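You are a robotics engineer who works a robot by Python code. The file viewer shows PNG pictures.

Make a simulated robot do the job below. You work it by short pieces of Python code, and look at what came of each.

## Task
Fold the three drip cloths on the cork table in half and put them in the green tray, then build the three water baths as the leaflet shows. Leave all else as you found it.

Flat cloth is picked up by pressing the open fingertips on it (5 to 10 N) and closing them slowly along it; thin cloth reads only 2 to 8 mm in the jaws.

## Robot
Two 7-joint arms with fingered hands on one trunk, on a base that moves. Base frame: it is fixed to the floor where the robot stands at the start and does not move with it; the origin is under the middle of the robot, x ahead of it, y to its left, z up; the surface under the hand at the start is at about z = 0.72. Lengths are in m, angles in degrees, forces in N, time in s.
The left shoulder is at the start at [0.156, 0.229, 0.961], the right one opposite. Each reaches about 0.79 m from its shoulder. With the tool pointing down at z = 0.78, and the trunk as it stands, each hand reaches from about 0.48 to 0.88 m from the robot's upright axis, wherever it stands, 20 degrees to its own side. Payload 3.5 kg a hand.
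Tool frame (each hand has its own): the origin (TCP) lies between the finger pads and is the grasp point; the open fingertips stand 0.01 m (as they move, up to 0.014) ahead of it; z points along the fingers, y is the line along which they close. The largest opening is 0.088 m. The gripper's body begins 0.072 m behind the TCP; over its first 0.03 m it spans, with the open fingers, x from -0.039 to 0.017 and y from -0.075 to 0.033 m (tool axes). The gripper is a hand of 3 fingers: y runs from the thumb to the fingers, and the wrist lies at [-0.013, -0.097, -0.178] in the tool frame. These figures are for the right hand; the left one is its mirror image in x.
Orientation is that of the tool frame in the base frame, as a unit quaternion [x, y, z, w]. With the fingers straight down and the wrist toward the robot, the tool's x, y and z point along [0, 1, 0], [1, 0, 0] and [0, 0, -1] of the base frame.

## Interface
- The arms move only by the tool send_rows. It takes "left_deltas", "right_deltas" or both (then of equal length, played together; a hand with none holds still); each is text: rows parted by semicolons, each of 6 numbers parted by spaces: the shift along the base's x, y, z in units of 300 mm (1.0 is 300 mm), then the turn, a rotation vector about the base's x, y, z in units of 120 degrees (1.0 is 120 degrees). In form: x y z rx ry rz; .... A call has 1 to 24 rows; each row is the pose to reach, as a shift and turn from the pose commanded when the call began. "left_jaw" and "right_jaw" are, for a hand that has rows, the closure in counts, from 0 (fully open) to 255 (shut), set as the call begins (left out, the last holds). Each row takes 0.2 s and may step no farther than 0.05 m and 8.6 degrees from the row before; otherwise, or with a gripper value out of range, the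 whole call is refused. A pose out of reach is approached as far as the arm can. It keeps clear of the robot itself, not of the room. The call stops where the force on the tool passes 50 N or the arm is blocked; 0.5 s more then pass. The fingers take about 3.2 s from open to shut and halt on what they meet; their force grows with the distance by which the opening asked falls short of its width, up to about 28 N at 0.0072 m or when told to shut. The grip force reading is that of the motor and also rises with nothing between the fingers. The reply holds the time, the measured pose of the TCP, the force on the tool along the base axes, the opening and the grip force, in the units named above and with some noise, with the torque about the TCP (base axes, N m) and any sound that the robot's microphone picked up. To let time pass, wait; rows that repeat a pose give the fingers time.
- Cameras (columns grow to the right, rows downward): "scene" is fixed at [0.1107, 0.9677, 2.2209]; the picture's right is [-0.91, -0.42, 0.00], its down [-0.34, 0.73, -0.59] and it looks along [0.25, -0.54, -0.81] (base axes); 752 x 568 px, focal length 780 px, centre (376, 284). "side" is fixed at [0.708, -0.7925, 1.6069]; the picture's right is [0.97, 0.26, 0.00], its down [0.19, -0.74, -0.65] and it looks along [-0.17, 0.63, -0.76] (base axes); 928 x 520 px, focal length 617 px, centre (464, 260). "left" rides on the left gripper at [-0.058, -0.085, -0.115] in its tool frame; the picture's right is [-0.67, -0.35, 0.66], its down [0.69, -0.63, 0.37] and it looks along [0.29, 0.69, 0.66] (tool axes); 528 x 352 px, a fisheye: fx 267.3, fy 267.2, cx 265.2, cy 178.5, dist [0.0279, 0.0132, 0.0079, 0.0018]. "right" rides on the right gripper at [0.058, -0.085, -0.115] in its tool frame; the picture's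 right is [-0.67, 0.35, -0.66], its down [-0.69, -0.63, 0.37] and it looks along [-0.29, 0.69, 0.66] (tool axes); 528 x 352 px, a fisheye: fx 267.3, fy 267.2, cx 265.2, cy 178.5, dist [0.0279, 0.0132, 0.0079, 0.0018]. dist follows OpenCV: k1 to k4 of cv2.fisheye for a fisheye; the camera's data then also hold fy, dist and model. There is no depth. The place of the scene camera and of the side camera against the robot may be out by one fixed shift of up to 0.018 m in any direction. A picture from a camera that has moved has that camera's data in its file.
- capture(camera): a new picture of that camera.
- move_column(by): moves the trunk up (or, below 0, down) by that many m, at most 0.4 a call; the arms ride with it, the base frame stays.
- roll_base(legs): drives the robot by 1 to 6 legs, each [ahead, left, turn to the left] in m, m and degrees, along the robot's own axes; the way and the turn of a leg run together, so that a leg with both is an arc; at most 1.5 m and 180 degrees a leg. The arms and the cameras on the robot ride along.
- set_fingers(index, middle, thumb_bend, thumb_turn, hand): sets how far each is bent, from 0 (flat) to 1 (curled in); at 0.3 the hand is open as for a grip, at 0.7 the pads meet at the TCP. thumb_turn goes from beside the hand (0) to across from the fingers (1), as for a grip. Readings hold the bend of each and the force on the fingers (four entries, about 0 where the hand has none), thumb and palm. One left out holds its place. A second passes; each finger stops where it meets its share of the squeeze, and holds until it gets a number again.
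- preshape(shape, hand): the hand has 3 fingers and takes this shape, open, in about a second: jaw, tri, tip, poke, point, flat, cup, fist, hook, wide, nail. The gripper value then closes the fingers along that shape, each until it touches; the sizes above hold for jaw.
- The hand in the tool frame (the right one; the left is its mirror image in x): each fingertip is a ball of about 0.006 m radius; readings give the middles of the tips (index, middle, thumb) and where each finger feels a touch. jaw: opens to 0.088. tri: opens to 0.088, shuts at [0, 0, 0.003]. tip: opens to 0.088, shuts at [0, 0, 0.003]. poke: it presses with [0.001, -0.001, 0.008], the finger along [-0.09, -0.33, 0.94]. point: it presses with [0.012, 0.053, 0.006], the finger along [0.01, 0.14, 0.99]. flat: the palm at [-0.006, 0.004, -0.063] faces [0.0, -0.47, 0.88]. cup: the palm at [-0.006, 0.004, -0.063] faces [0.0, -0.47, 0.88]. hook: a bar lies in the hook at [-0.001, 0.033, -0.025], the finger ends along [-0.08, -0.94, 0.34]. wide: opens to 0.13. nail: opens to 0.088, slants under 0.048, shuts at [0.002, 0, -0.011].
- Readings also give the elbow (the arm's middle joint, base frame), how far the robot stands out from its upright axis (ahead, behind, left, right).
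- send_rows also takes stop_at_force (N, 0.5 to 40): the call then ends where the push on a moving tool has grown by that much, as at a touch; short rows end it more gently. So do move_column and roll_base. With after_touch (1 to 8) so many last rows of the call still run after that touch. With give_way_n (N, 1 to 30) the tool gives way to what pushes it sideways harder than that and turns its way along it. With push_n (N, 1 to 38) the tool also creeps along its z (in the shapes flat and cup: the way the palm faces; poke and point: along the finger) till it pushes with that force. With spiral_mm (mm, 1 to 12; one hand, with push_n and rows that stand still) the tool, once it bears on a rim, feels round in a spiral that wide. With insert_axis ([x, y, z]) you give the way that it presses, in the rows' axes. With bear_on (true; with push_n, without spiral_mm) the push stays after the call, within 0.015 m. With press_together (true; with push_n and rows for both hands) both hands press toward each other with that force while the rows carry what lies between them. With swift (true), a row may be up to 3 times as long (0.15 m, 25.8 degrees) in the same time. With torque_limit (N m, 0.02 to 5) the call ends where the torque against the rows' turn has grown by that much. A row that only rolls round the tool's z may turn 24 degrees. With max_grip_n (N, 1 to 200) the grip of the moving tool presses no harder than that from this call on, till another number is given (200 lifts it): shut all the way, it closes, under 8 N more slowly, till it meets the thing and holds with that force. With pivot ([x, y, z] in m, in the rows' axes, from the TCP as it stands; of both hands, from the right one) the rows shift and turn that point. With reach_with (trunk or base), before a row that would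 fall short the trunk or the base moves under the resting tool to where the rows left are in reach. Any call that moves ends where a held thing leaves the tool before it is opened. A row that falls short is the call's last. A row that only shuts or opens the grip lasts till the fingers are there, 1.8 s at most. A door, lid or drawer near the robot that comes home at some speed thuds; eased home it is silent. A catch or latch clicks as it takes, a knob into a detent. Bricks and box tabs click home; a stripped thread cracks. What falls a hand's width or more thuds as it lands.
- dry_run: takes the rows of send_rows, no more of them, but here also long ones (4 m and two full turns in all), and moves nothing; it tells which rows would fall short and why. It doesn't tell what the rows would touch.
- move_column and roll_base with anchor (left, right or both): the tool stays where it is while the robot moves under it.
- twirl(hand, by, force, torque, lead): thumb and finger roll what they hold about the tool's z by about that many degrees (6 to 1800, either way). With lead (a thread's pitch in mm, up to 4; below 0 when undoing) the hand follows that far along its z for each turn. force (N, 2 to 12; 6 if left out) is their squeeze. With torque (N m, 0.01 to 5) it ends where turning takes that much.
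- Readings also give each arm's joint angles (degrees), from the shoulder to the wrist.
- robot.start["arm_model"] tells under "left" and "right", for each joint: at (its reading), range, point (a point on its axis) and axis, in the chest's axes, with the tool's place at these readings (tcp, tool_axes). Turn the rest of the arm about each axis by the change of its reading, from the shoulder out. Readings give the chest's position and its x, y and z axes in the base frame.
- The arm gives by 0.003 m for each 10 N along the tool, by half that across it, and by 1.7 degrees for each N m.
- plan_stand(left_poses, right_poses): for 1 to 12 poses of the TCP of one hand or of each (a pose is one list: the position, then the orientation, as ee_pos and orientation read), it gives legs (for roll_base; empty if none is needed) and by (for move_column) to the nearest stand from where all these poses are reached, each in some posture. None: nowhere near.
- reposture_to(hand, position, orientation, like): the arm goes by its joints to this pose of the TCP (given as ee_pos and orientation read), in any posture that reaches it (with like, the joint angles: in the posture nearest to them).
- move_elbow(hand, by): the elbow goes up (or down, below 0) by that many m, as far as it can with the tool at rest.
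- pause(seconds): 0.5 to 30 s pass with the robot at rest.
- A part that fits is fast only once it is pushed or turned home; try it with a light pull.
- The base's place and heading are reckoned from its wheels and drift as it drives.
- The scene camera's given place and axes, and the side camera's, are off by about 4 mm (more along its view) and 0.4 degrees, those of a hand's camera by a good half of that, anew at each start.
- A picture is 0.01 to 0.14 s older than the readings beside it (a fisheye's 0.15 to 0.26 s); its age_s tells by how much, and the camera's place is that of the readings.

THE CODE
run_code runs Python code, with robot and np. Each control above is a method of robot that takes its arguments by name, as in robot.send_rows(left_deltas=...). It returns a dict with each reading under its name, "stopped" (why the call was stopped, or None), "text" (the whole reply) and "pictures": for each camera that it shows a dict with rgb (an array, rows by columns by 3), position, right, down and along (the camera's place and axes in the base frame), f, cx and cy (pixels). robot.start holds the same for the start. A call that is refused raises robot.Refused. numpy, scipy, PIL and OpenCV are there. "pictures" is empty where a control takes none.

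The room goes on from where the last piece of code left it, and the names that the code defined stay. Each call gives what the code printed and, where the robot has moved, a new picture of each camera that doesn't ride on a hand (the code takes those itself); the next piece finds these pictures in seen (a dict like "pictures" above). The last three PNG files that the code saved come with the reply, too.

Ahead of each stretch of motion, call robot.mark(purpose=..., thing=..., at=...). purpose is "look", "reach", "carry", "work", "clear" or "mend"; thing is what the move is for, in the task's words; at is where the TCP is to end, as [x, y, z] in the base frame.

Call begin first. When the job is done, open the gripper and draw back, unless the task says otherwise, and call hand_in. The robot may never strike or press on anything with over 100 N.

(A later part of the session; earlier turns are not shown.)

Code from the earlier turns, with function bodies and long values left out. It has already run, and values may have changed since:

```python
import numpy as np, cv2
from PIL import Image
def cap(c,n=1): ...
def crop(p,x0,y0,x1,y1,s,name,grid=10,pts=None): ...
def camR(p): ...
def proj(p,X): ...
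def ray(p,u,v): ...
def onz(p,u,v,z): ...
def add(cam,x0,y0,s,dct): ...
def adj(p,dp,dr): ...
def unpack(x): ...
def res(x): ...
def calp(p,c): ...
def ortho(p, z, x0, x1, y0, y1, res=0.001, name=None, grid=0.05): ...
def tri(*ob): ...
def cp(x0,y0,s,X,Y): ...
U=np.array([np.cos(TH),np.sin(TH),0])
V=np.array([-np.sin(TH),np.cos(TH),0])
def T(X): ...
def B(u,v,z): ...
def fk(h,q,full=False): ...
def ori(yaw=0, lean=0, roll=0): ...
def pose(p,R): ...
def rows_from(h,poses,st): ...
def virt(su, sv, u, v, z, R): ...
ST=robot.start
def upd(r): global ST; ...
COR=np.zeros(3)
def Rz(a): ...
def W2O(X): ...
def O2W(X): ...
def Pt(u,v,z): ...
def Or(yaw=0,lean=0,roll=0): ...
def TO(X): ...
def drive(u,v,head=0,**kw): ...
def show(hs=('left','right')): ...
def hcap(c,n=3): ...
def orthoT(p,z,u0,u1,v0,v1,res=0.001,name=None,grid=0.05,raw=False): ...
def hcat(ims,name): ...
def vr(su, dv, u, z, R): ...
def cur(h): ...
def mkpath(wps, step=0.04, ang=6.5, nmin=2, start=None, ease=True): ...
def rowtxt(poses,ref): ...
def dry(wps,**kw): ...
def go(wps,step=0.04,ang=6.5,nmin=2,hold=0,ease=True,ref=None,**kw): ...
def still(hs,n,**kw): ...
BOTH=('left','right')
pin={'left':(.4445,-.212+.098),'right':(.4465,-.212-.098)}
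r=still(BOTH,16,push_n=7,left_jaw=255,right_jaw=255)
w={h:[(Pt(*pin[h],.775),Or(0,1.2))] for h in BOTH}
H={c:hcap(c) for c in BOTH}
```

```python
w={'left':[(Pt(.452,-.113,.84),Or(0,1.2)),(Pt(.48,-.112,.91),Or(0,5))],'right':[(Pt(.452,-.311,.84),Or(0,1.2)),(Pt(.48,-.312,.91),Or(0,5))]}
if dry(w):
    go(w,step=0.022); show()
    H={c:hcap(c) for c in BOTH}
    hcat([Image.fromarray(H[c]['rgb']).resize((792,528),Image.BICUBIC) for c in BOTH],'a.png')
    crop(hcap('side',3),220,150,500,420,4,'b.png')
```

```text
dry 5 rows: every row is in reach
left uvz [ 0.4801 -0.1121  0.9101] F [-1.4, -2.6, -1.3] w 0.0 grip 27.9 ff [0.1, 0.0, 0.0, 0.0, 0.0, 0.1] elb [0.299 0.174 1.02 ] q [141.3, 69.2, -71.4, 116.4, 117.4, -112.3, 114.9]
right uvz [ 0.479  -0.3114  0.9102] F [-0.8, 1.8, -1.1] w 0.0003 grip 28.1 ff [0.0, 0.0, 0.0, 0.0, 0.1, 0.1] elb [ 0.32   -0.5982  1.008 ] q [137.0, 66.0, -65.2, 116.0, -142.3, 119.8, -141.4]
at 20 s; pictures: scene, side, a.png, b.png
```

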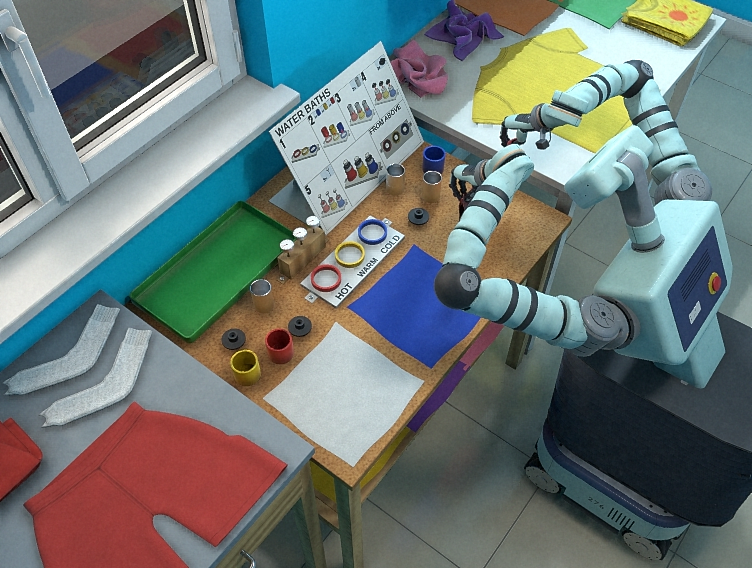

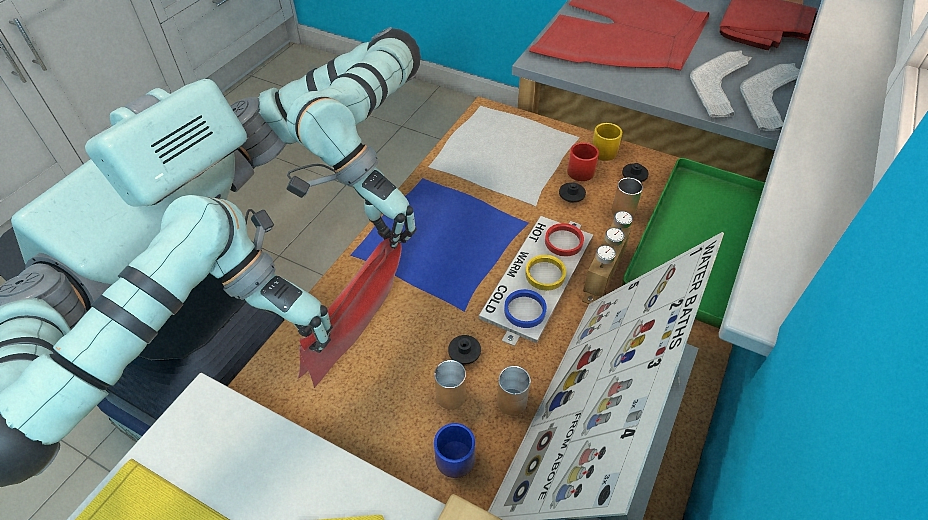

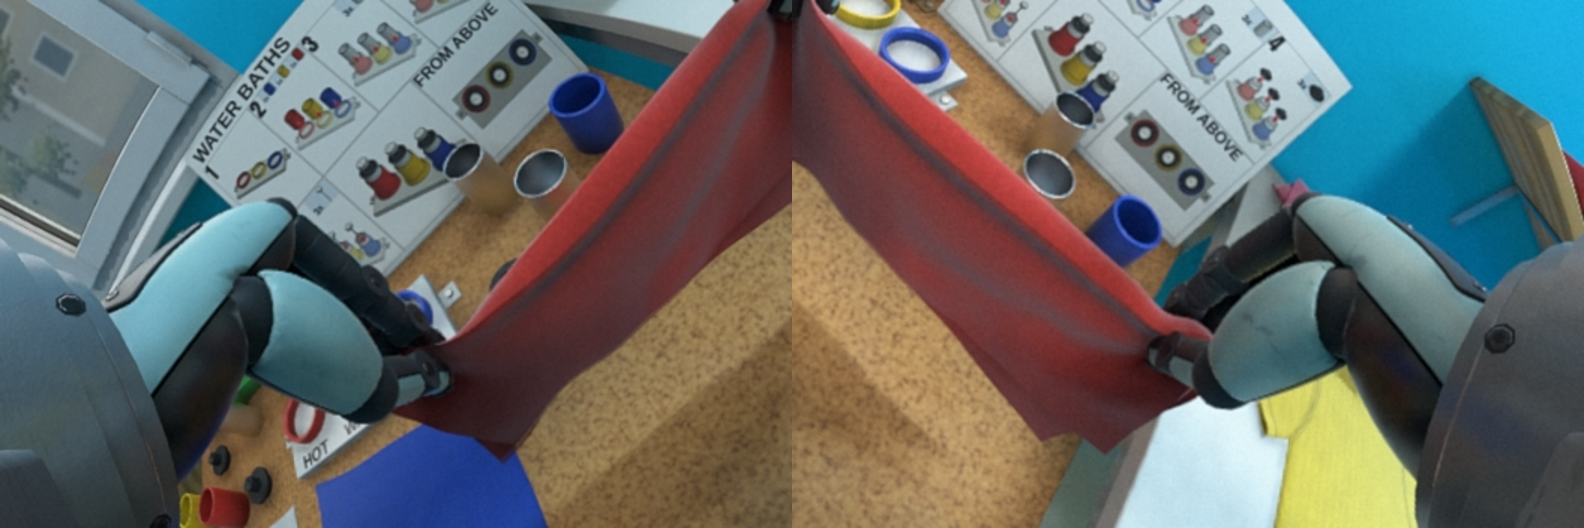

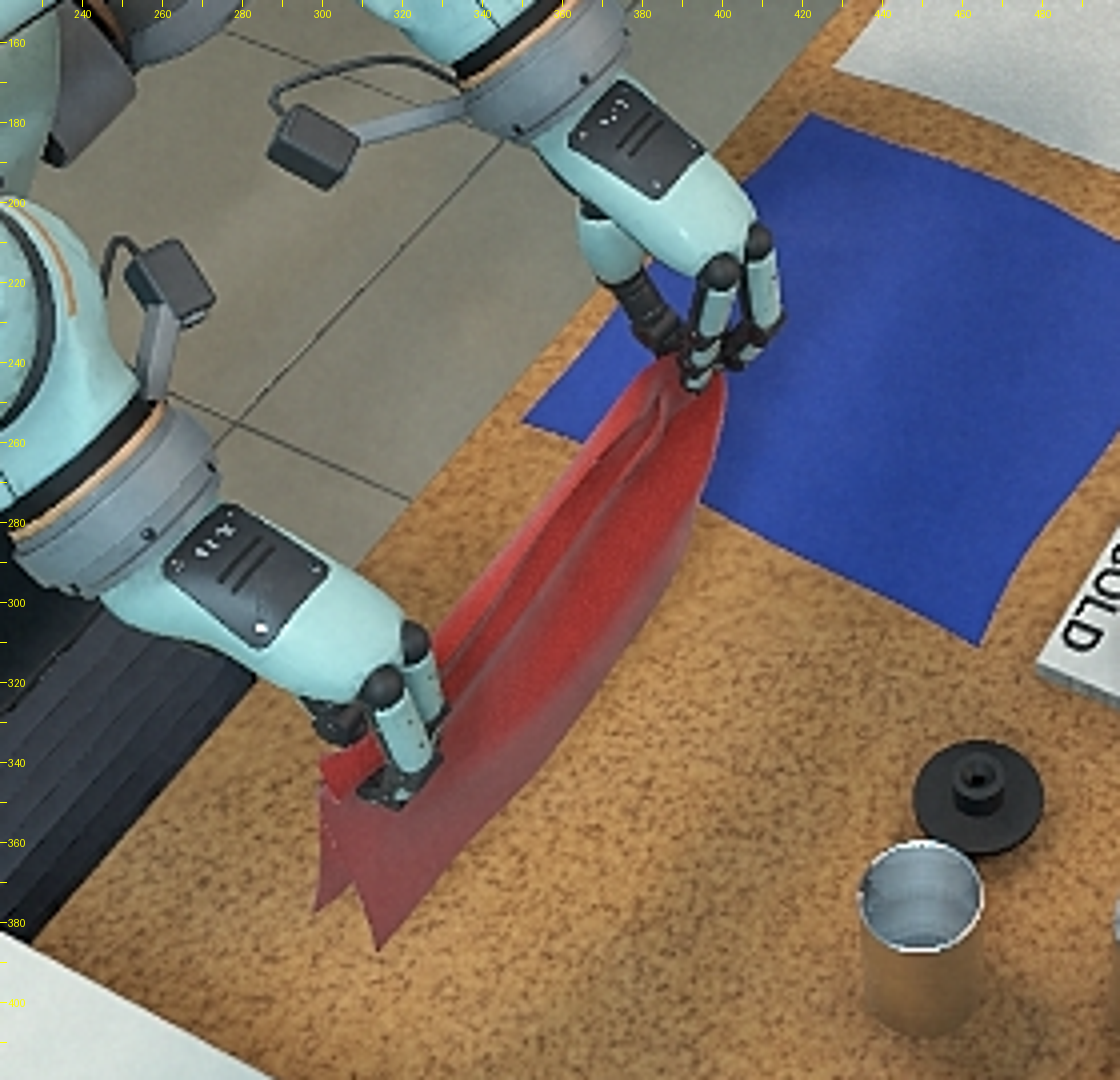

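```python
sd=hcap('side',1)
for a,b in [((317,912),(1104,454)),((379,951),(1043,442))]:
    X,e=tri((sd,*cp(220,150,4,*a)),(H['right'],*cp(0,0,1.5,b[0]-792,b[1]))); print(T(X),e)
for su,ln,ut in [(0.03,25,.935),(0.03,30,.945),(0.035,28,.94)]:
    path=((.70,.93,12),(.80,.93,22),(.88,.90,ln),(ut,.835,ln),(ut-.015,.80,ln),(.87,.75,22))
    print(su,ln,ut); dry({h:[vr(su,s*.1,u,z,Or(0,l)) for u,z,l in path] for h,s in (('left',1),('right',-1))})
```

```text
[ 0.4555 -0.3403  0.8372] [np.float64(1.0), np.float64(1.0)]
[ 0.4586 -0.3249  0.7868] [np.float64(1.4), np.float64(1.4)]
0.03 25 0.935
dry 13 rows: every row is in reach
0.03 30 0.945
dry 14 rows: every row is in reach
0.035 28 0.94
dry 13 rows: every row is in reach
at 20 s; pictures: scene, side
```

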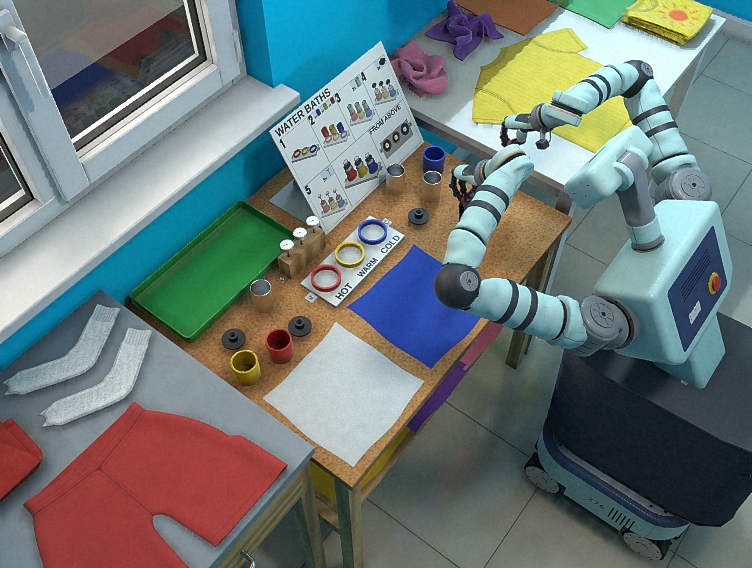

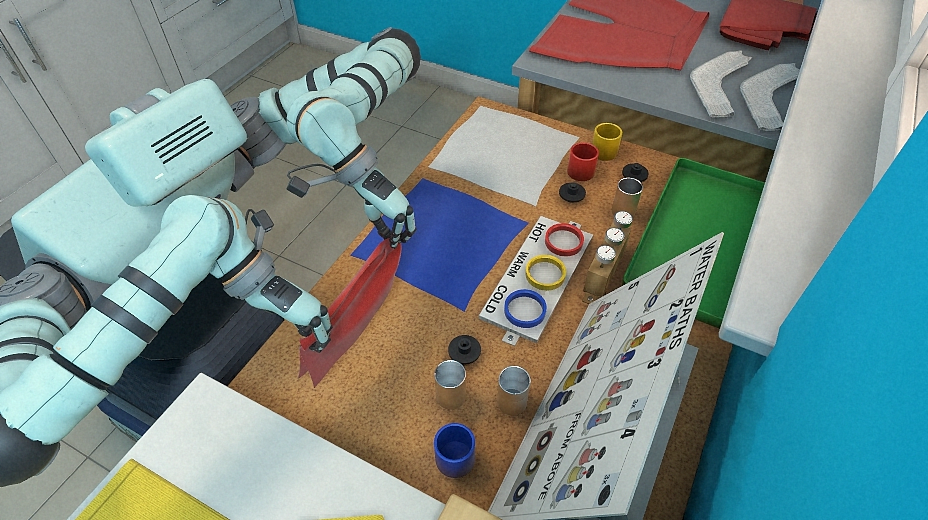

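```python
path=((.545,.895,4),(.575,.862,3),(.555,.826,2),(.50,.778,1),(.445,.738,0))
w={h:[(Pt(u,-.212+s*.099,z),Or(0,l)) for u,z,l in path] for h,s in (('left',1),('right',-1))}
if dry(w):
    robot.mark(purpose='mend',thing='red drip cloth',at=Pt(.445,-.311,.738).tolist())
    go(w,step=0.018); show()
    H={c:hcap(c) for c in BOTH}
    hcat([Image.fromarray(H[c]['rgb']).resize((792,528),Image.BICUBIC) for c in BOTH],'a.png')
    sd=hcap('side',3); crop(sd,220,230,500,470,4,'b.png')
    orthoT(sd,.72,.28,.62,-.38,-.04,.0005,'c.png',grid=0.02)
```

```text
dry 9 rows: every row is in reach
left uvz [ 0.4452 -0.1126  0.7383] F [0.0, -2.4, 1.2] w 0.0 grip 27.5 ff [0.1, 0.0, 0.1, 0.0, 0.0, 0.0] elb [0.324  0.1858 0.942 ] q [122.4, 68.2, -77.7, 133.5, 96.2, -104.9, 127.6]
right uvz [ 0.4452 -0.3118  0.7383] F [-0.4, 2.3, 3.0] w 0.0003 grip 28.5 ff [0.1, 0.1, 0.0, 0.0, 0.0, 0.1] elb [ 0.3374 -0.6117  0.936 ] q [121.0, 65.8, -75.6, 133.0, -152.1, 108.5, -118.7]
at 24 s; pictures: scene, side, a.png, b.png, c.png
```

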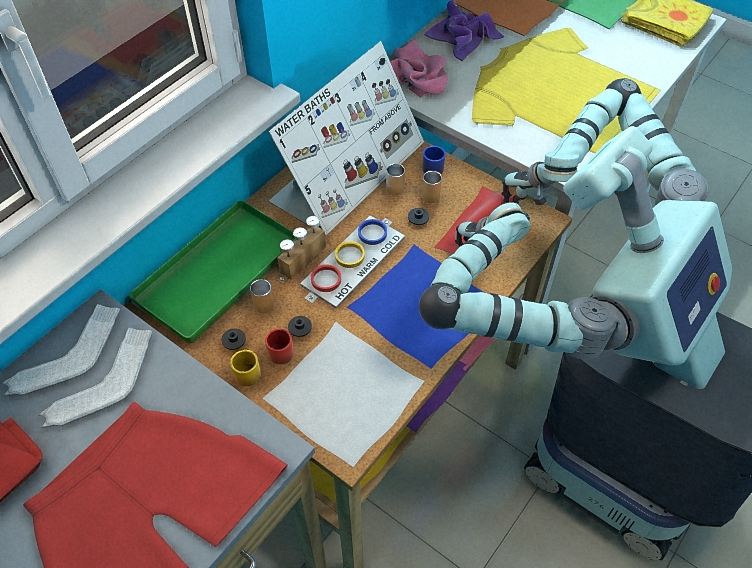

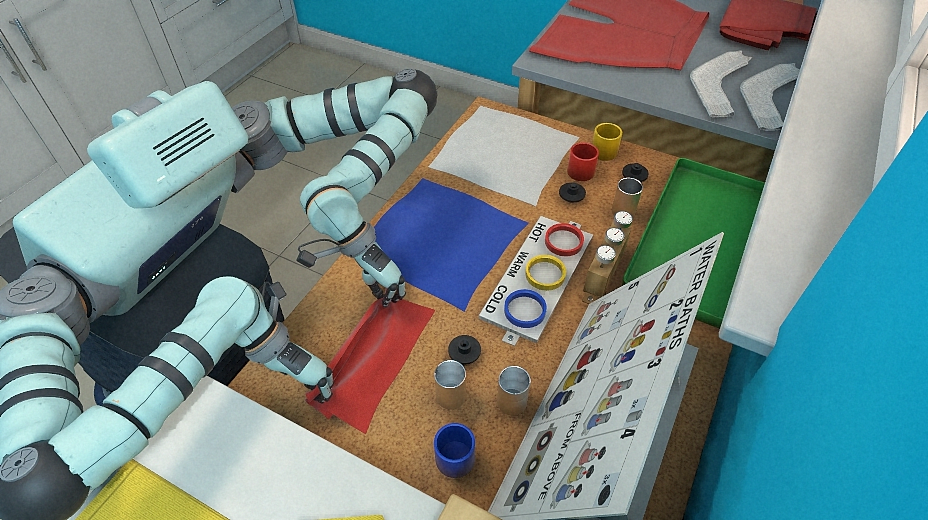

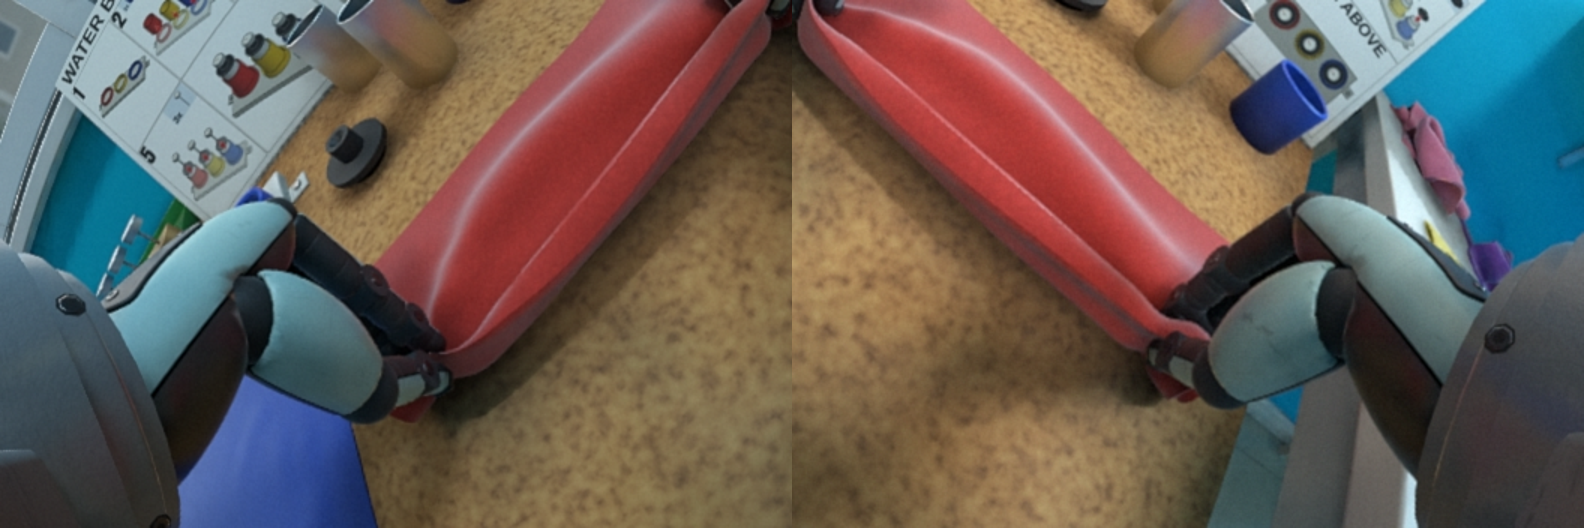

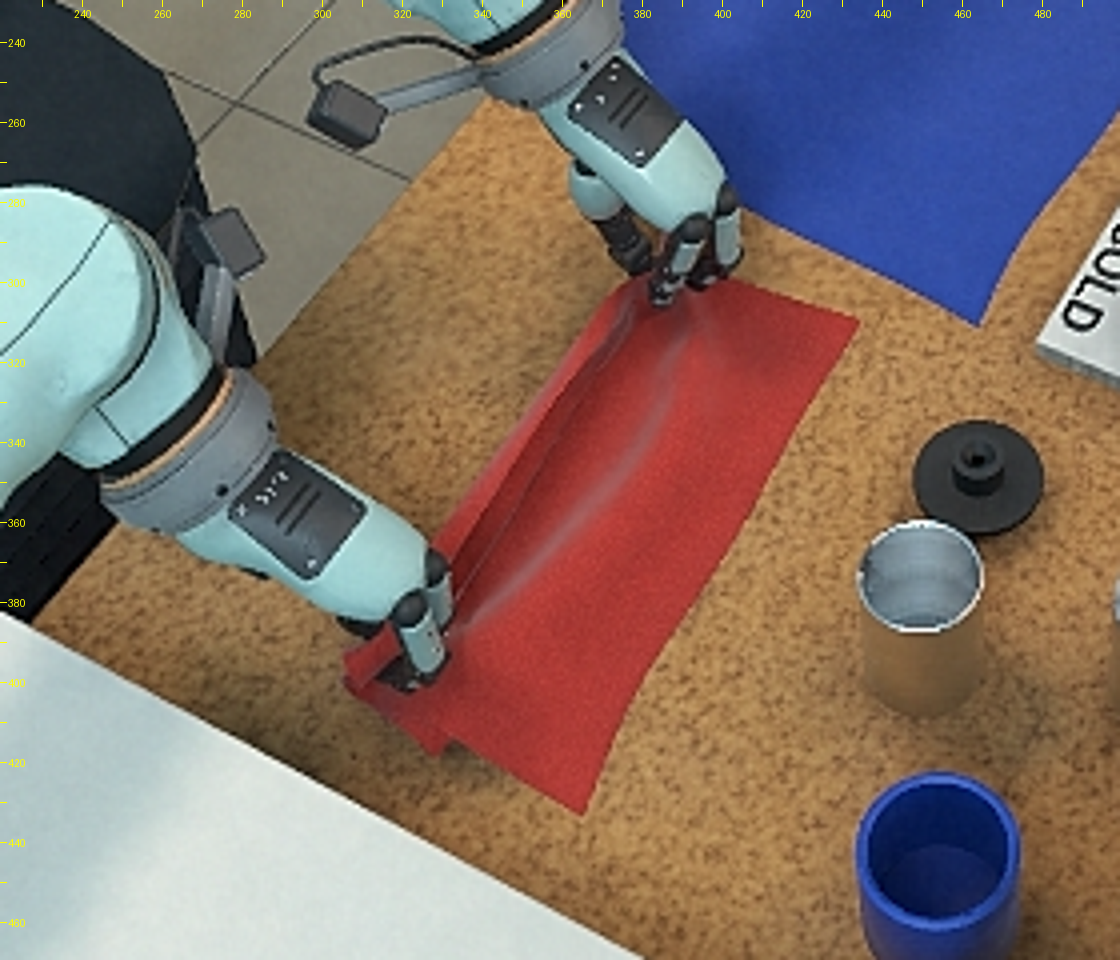

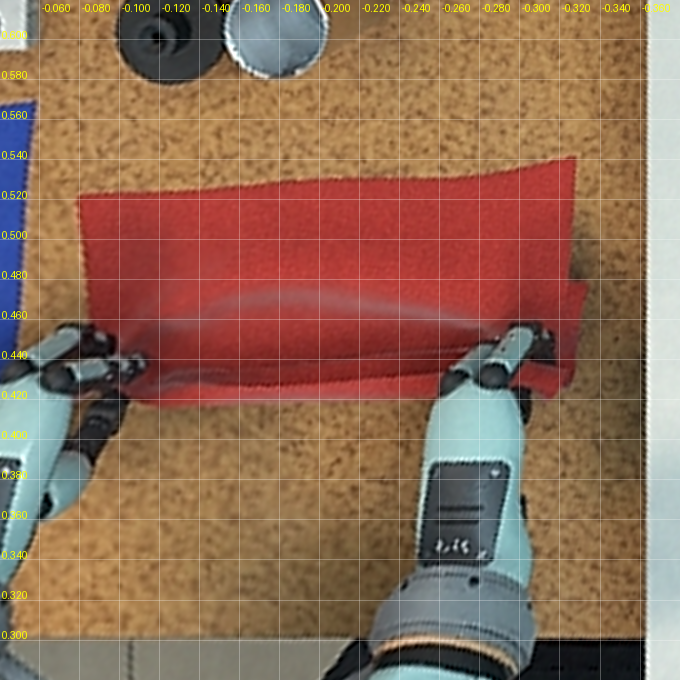

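```python
w={'right':[(Pt(.44,-.311,.745),Or(0,0)),(Pt(.417,-.309,.745),Or(0,-0.5))]}
if dry(w):
    go(w,nmin=14,right_jaw=0); show()
    H={c:hcap(c) for c in BOTH}
    hcat([Image.fromarray(H[c]['rgb']).resize((792,528),Image.BICUBIC) for c in BOTH],'a.png')
    sd=hcap('side',3); crop(sd,220,230,500,470,4,'b.png')
    orthoT(sd,.72,.28,.62,-.38,-.04,.0005,'c.png',grid=0.02)
```

```text
dry 2 rows: every row is in reach
left uvz [ 0.4453 -0.1131  0.7379] F [-0.4, 0.1, 0.9] w 0.0 grip 27.8 ff [0.1, 0.0, 0.1, 0.0, 0.0, 0.0] elb [0.3233 0.1846 0.943 ] q [122.0, 67.9, -77.8, 133.3, 95.8, -104.7, 127.5]
right uvz [ 0.4173 -0.3093  0.7445] F [0.1, -0.4, 1.2] w 0.0878 grip 0.0 ff [0.0, 0.1, 0.1, 0.0, 0.1, 0.0] elb [ 0.3377 -0.6086  0.94  ] q [121.4, 65.1, -73.8, 137.4, -152.3, 113.8, -117.1]
at 27 s; pictures: scene, side, a.png, b.png, c.png
```

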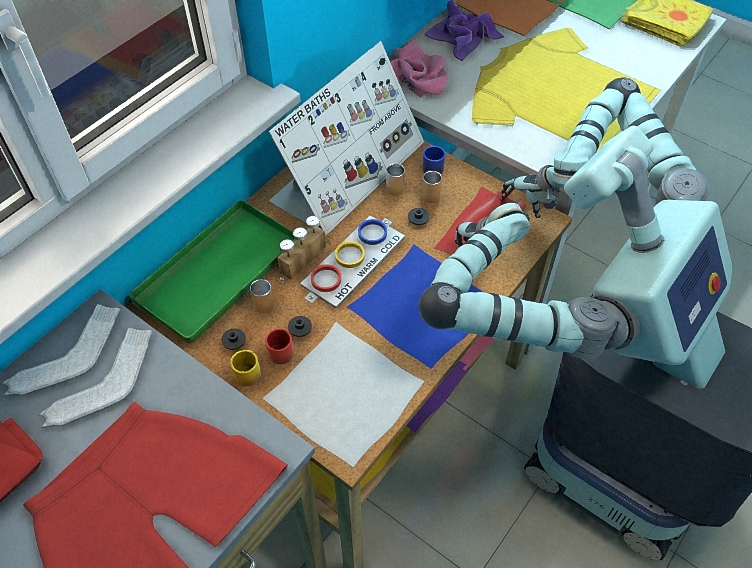

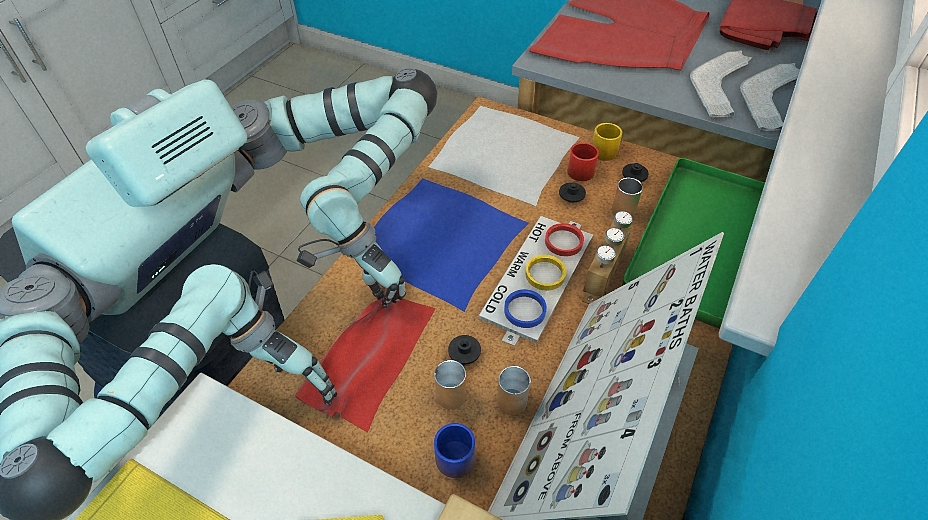

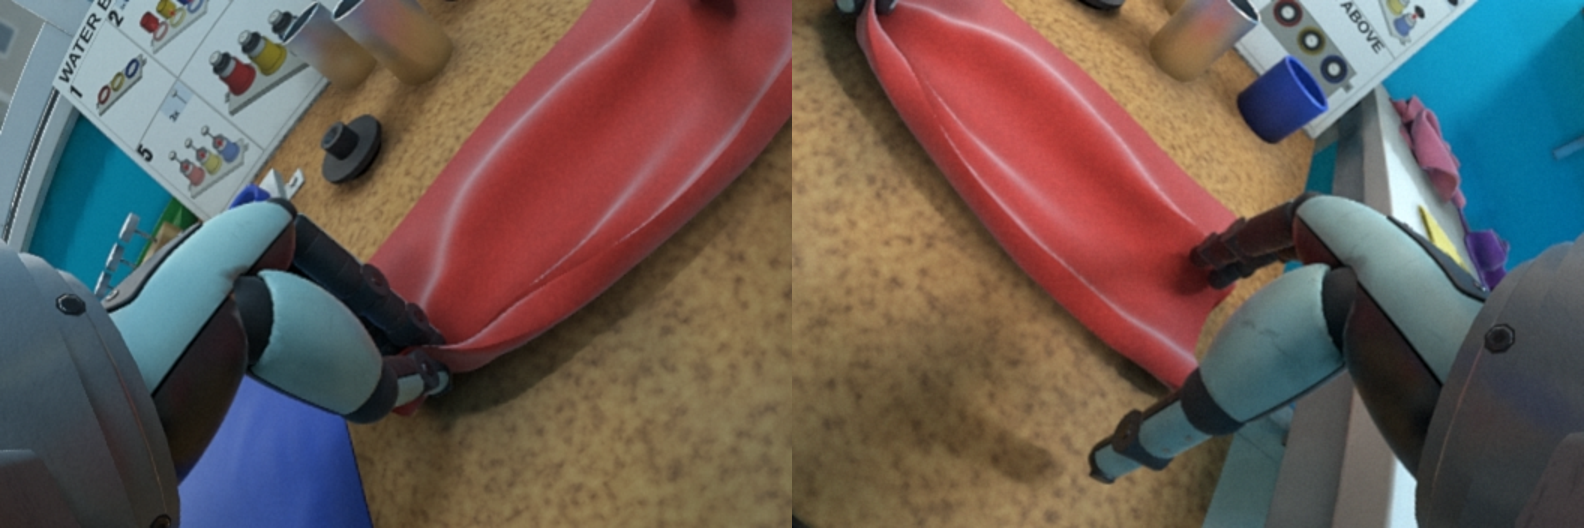

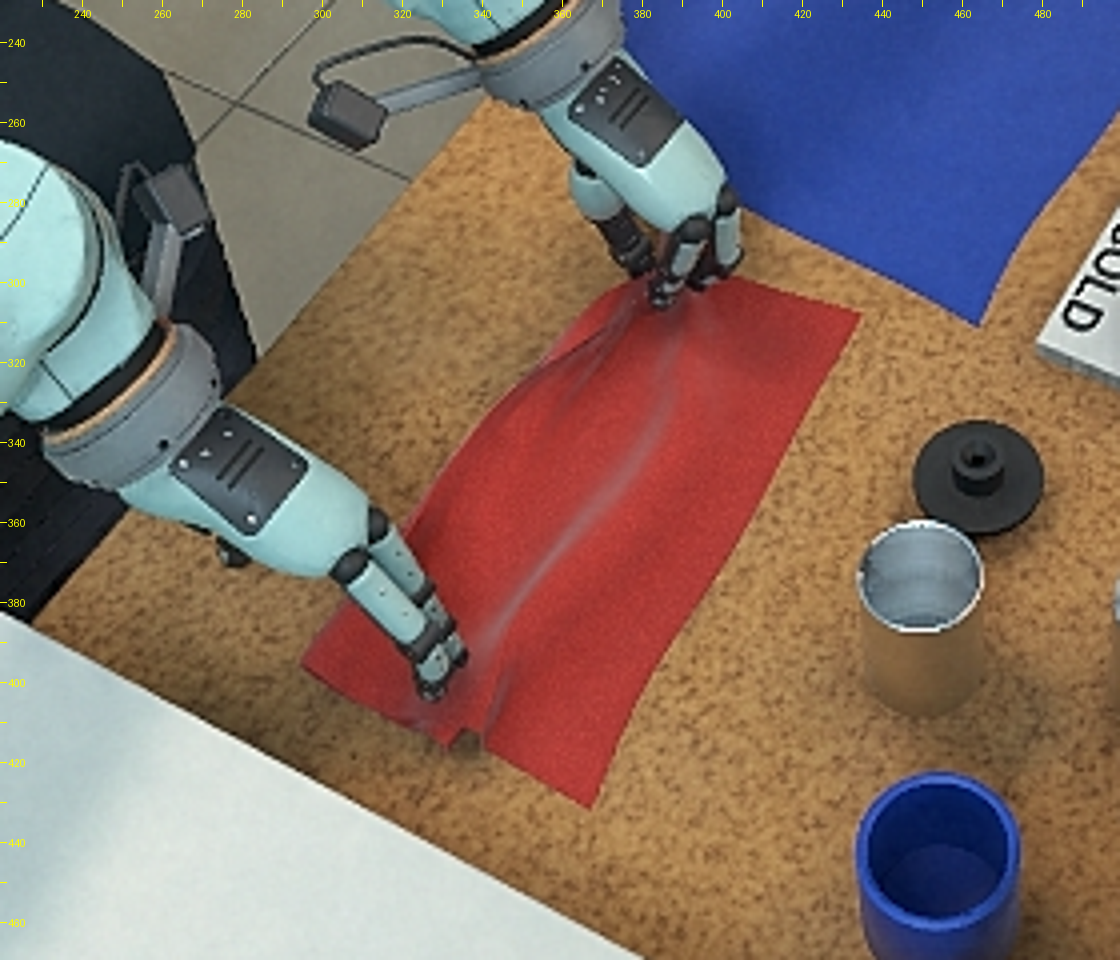

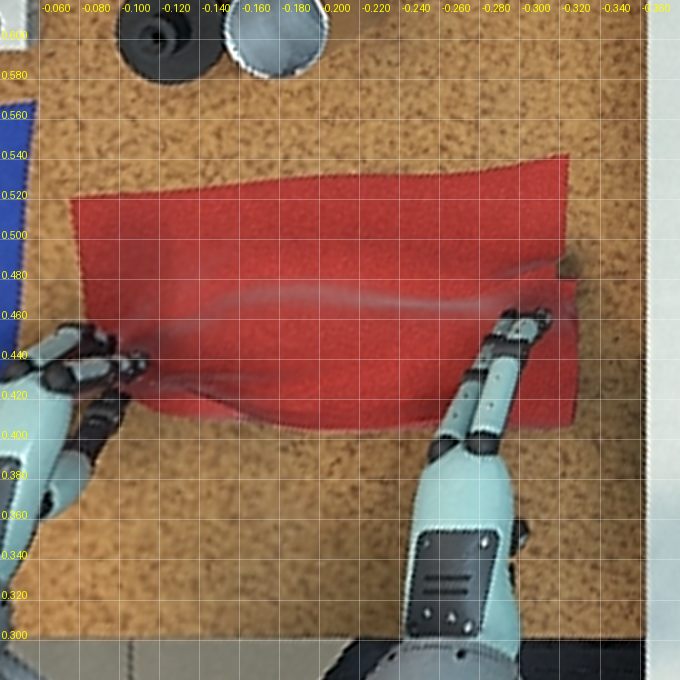

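```python
go({'right':[(Pt(.411,-.306,.734),Or(0,-0.5))]},nmin=2)
r=still(['right'],8,push_n=6); show(['right']); print(np.array(r['right_torque'])@V, r['right_fingertips'])
r=still(['right'],2,push_n=6,right_jaw=120); show(['right']); print(np.array(r['right_torque'])@V, r['right_fingertips'],r['time'])
H={c:hcap(c) for c in BOTH}
hcat([Image.fromarray(H[c]['rgb']).resize((792,528),Image.BICUBIC) for c in BOTH],'a.png')
sd=hcap('side',3); crop(sd,220,230,500,470,4,'b.png')
orthoT(sd,.72,.28,.62,-.38,-.04,.0005,'c.png',grid=0.02)
```

```text
right uvz [ 0.4106 -0.3058  0.7306] F [-1.5, -0.1, 6.8] w 0.0878 grip 0.1 ff [0.0, 0.1, 0.1, 0.0, 0.0, 0.0] elb [ 0.3425 -0.6024  0.934 ] q [120.5, 63.6, -75.8, 138.9, -155.5, 114.3, -114.6]
-0.39585357184817727 [[0.0054, 0.0496, 0.0029], [-0.0086, 0.0508, 0.0029], [0.0004, -0.0499, 0.0011]]
right uvz [ 0.4115 -0.305   0.7311] F [-0.5, 0.0, 5.0] w 0.0479 grip 0.0 ff [0.1, 0.0, 0.0, 0.0, 0.0, 0.0] elb [ 0.3425 -0.6024  0.934 ] q [120.6, 63.5, -75.7, 138.6, -155.3, 114.3, -114.7]
-0.4002439134220528 [[0.0054, 0.0291, 0.0034], [-0.0085, 0.0331, 0.0032], [0.0005, -0.0293, 0.0019]] 31.9
at 33 s; pictures: scene, side, a.png, b.png, c.png
```

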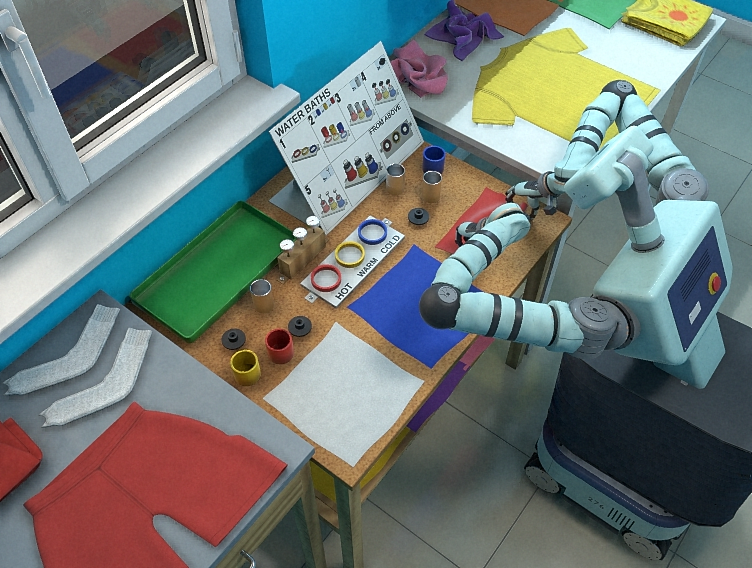

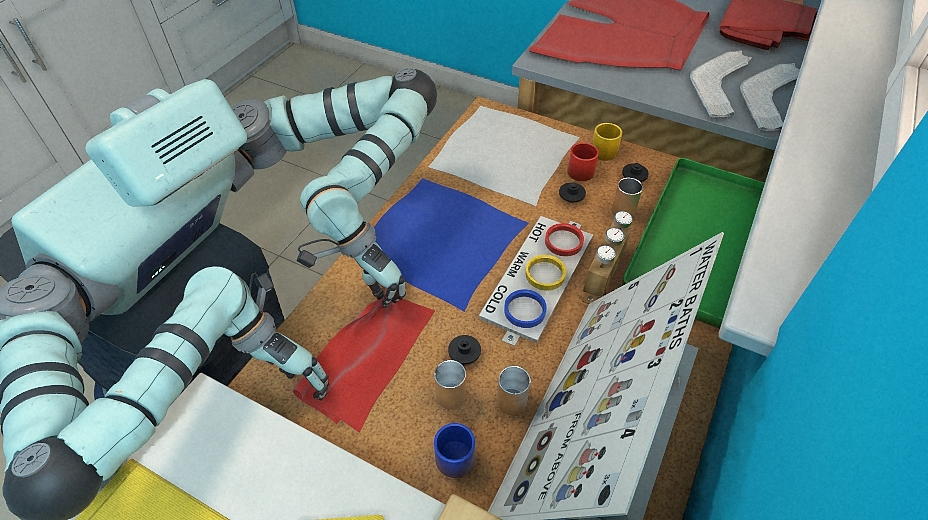

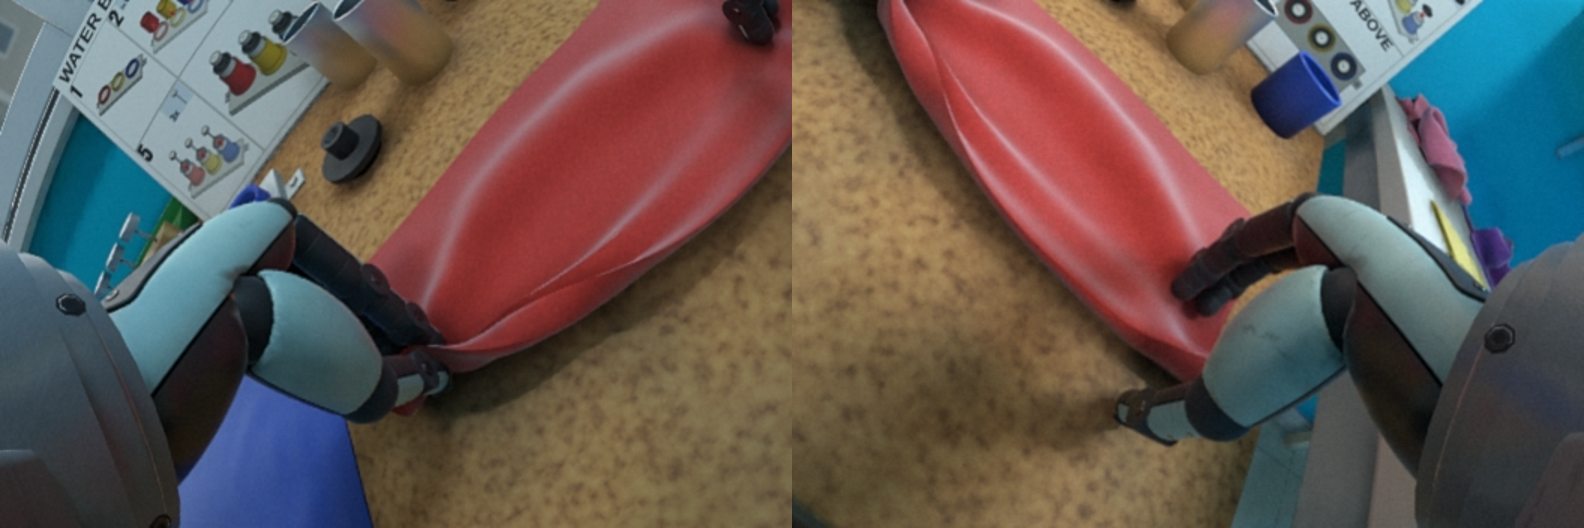

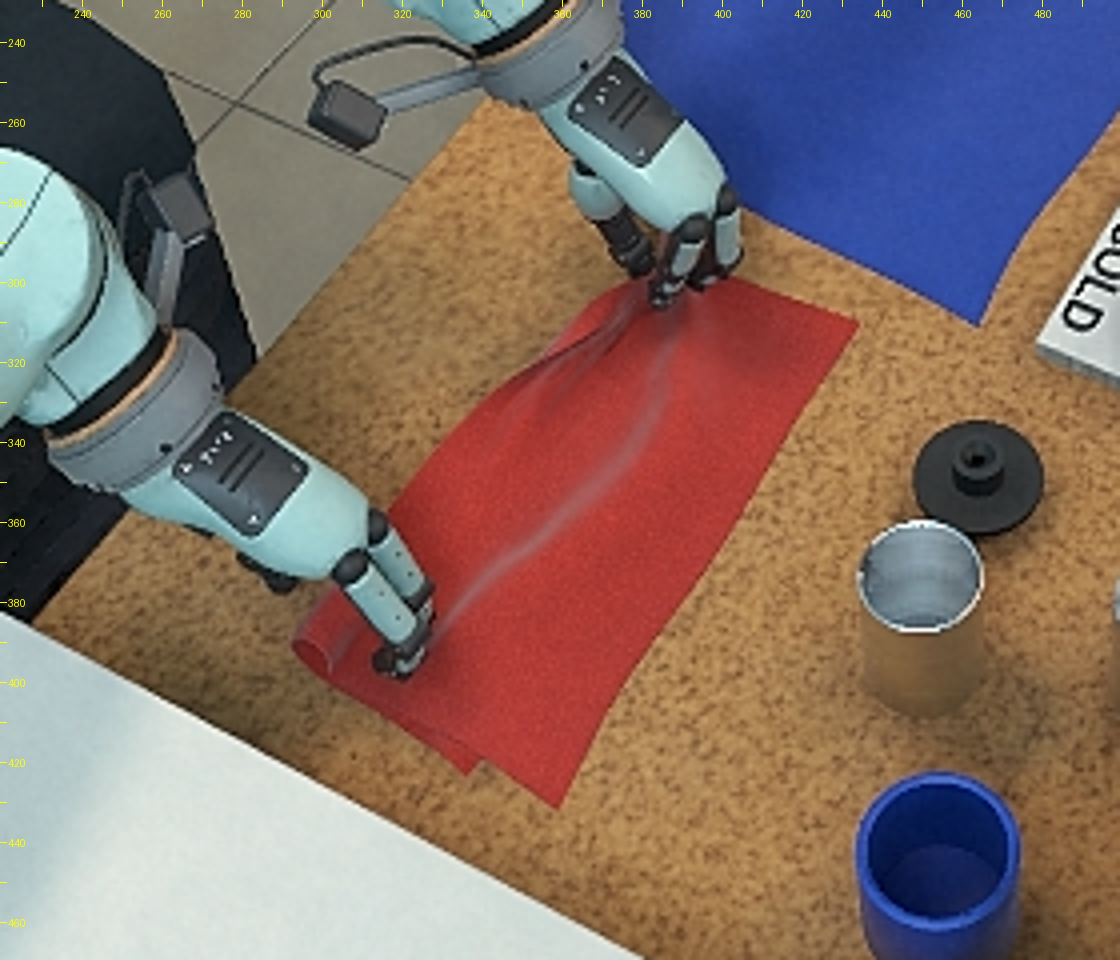

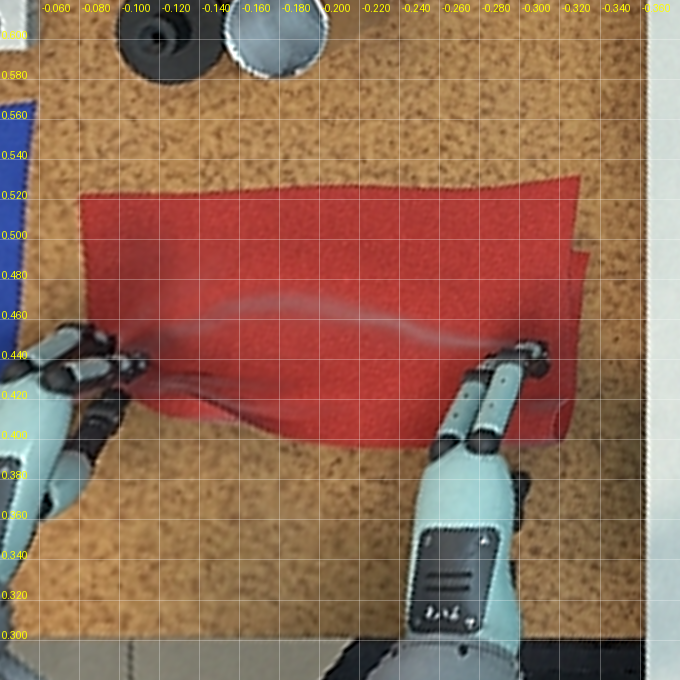

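```python
d=-0.010*(Rz(COR[2])@U)/.3
rows='; '.join(' '.join(f'{x:.5f}' for x in [*(d*min(1,k/4)),0,0,0]) for k in range(1,11))
r=upd(robot.send_rows(right_deltas=rows,right_jaw=255,push_n=6)); show(); print(r['right_fingertips'],r['time'])
H={c:hcap(c) for c in BOTH}
hcat([Image.fromarray(H[c]['rgb']).resize((792,528),Image.BICUBIC) for c in BOTH],'a.png')
sd=hcap('side',3); crop(sd,220,230,500,470,4,'b.png')
orthoT(sd,.72,.28,.62,-.38,-.04,.0005,'c.png',grid=0.02)
```

```text
left uvz [ 0.4451 -0.113   0.738 ] F [-0.1, 0.4, 0.6] w 0.0 grip 28.2 ff [0.0, 0.0, 0.0, 0.0, 0.0, 0.0] elb [0.3233 0.1846 0.943 ] q [122.0, 67.9, -77.8, 133.2, 95.8, -104.7, 127.4]
right uvz [ 0.4007 -0.3053  0.7317] F [1.1, -0.6, 6.9] w 0.0168 grip 0.0 ff [0.1, 0.0, 0.0, 0.0, 0.0, 0.0] elb [ 0.3432 -0.6012  0.936 ] q [121.0, 63.5, -75.5, 140.4, -154.8, 115.4, -113.6]
[[0.0048, 0.007, 0.0037], [-0.0087, 0.0337, 0.0028], [0.0001, -0.0107, 0.0029]] 35.1
at 35 s; pictures: scene, side, a.png, b.png, c.png
```

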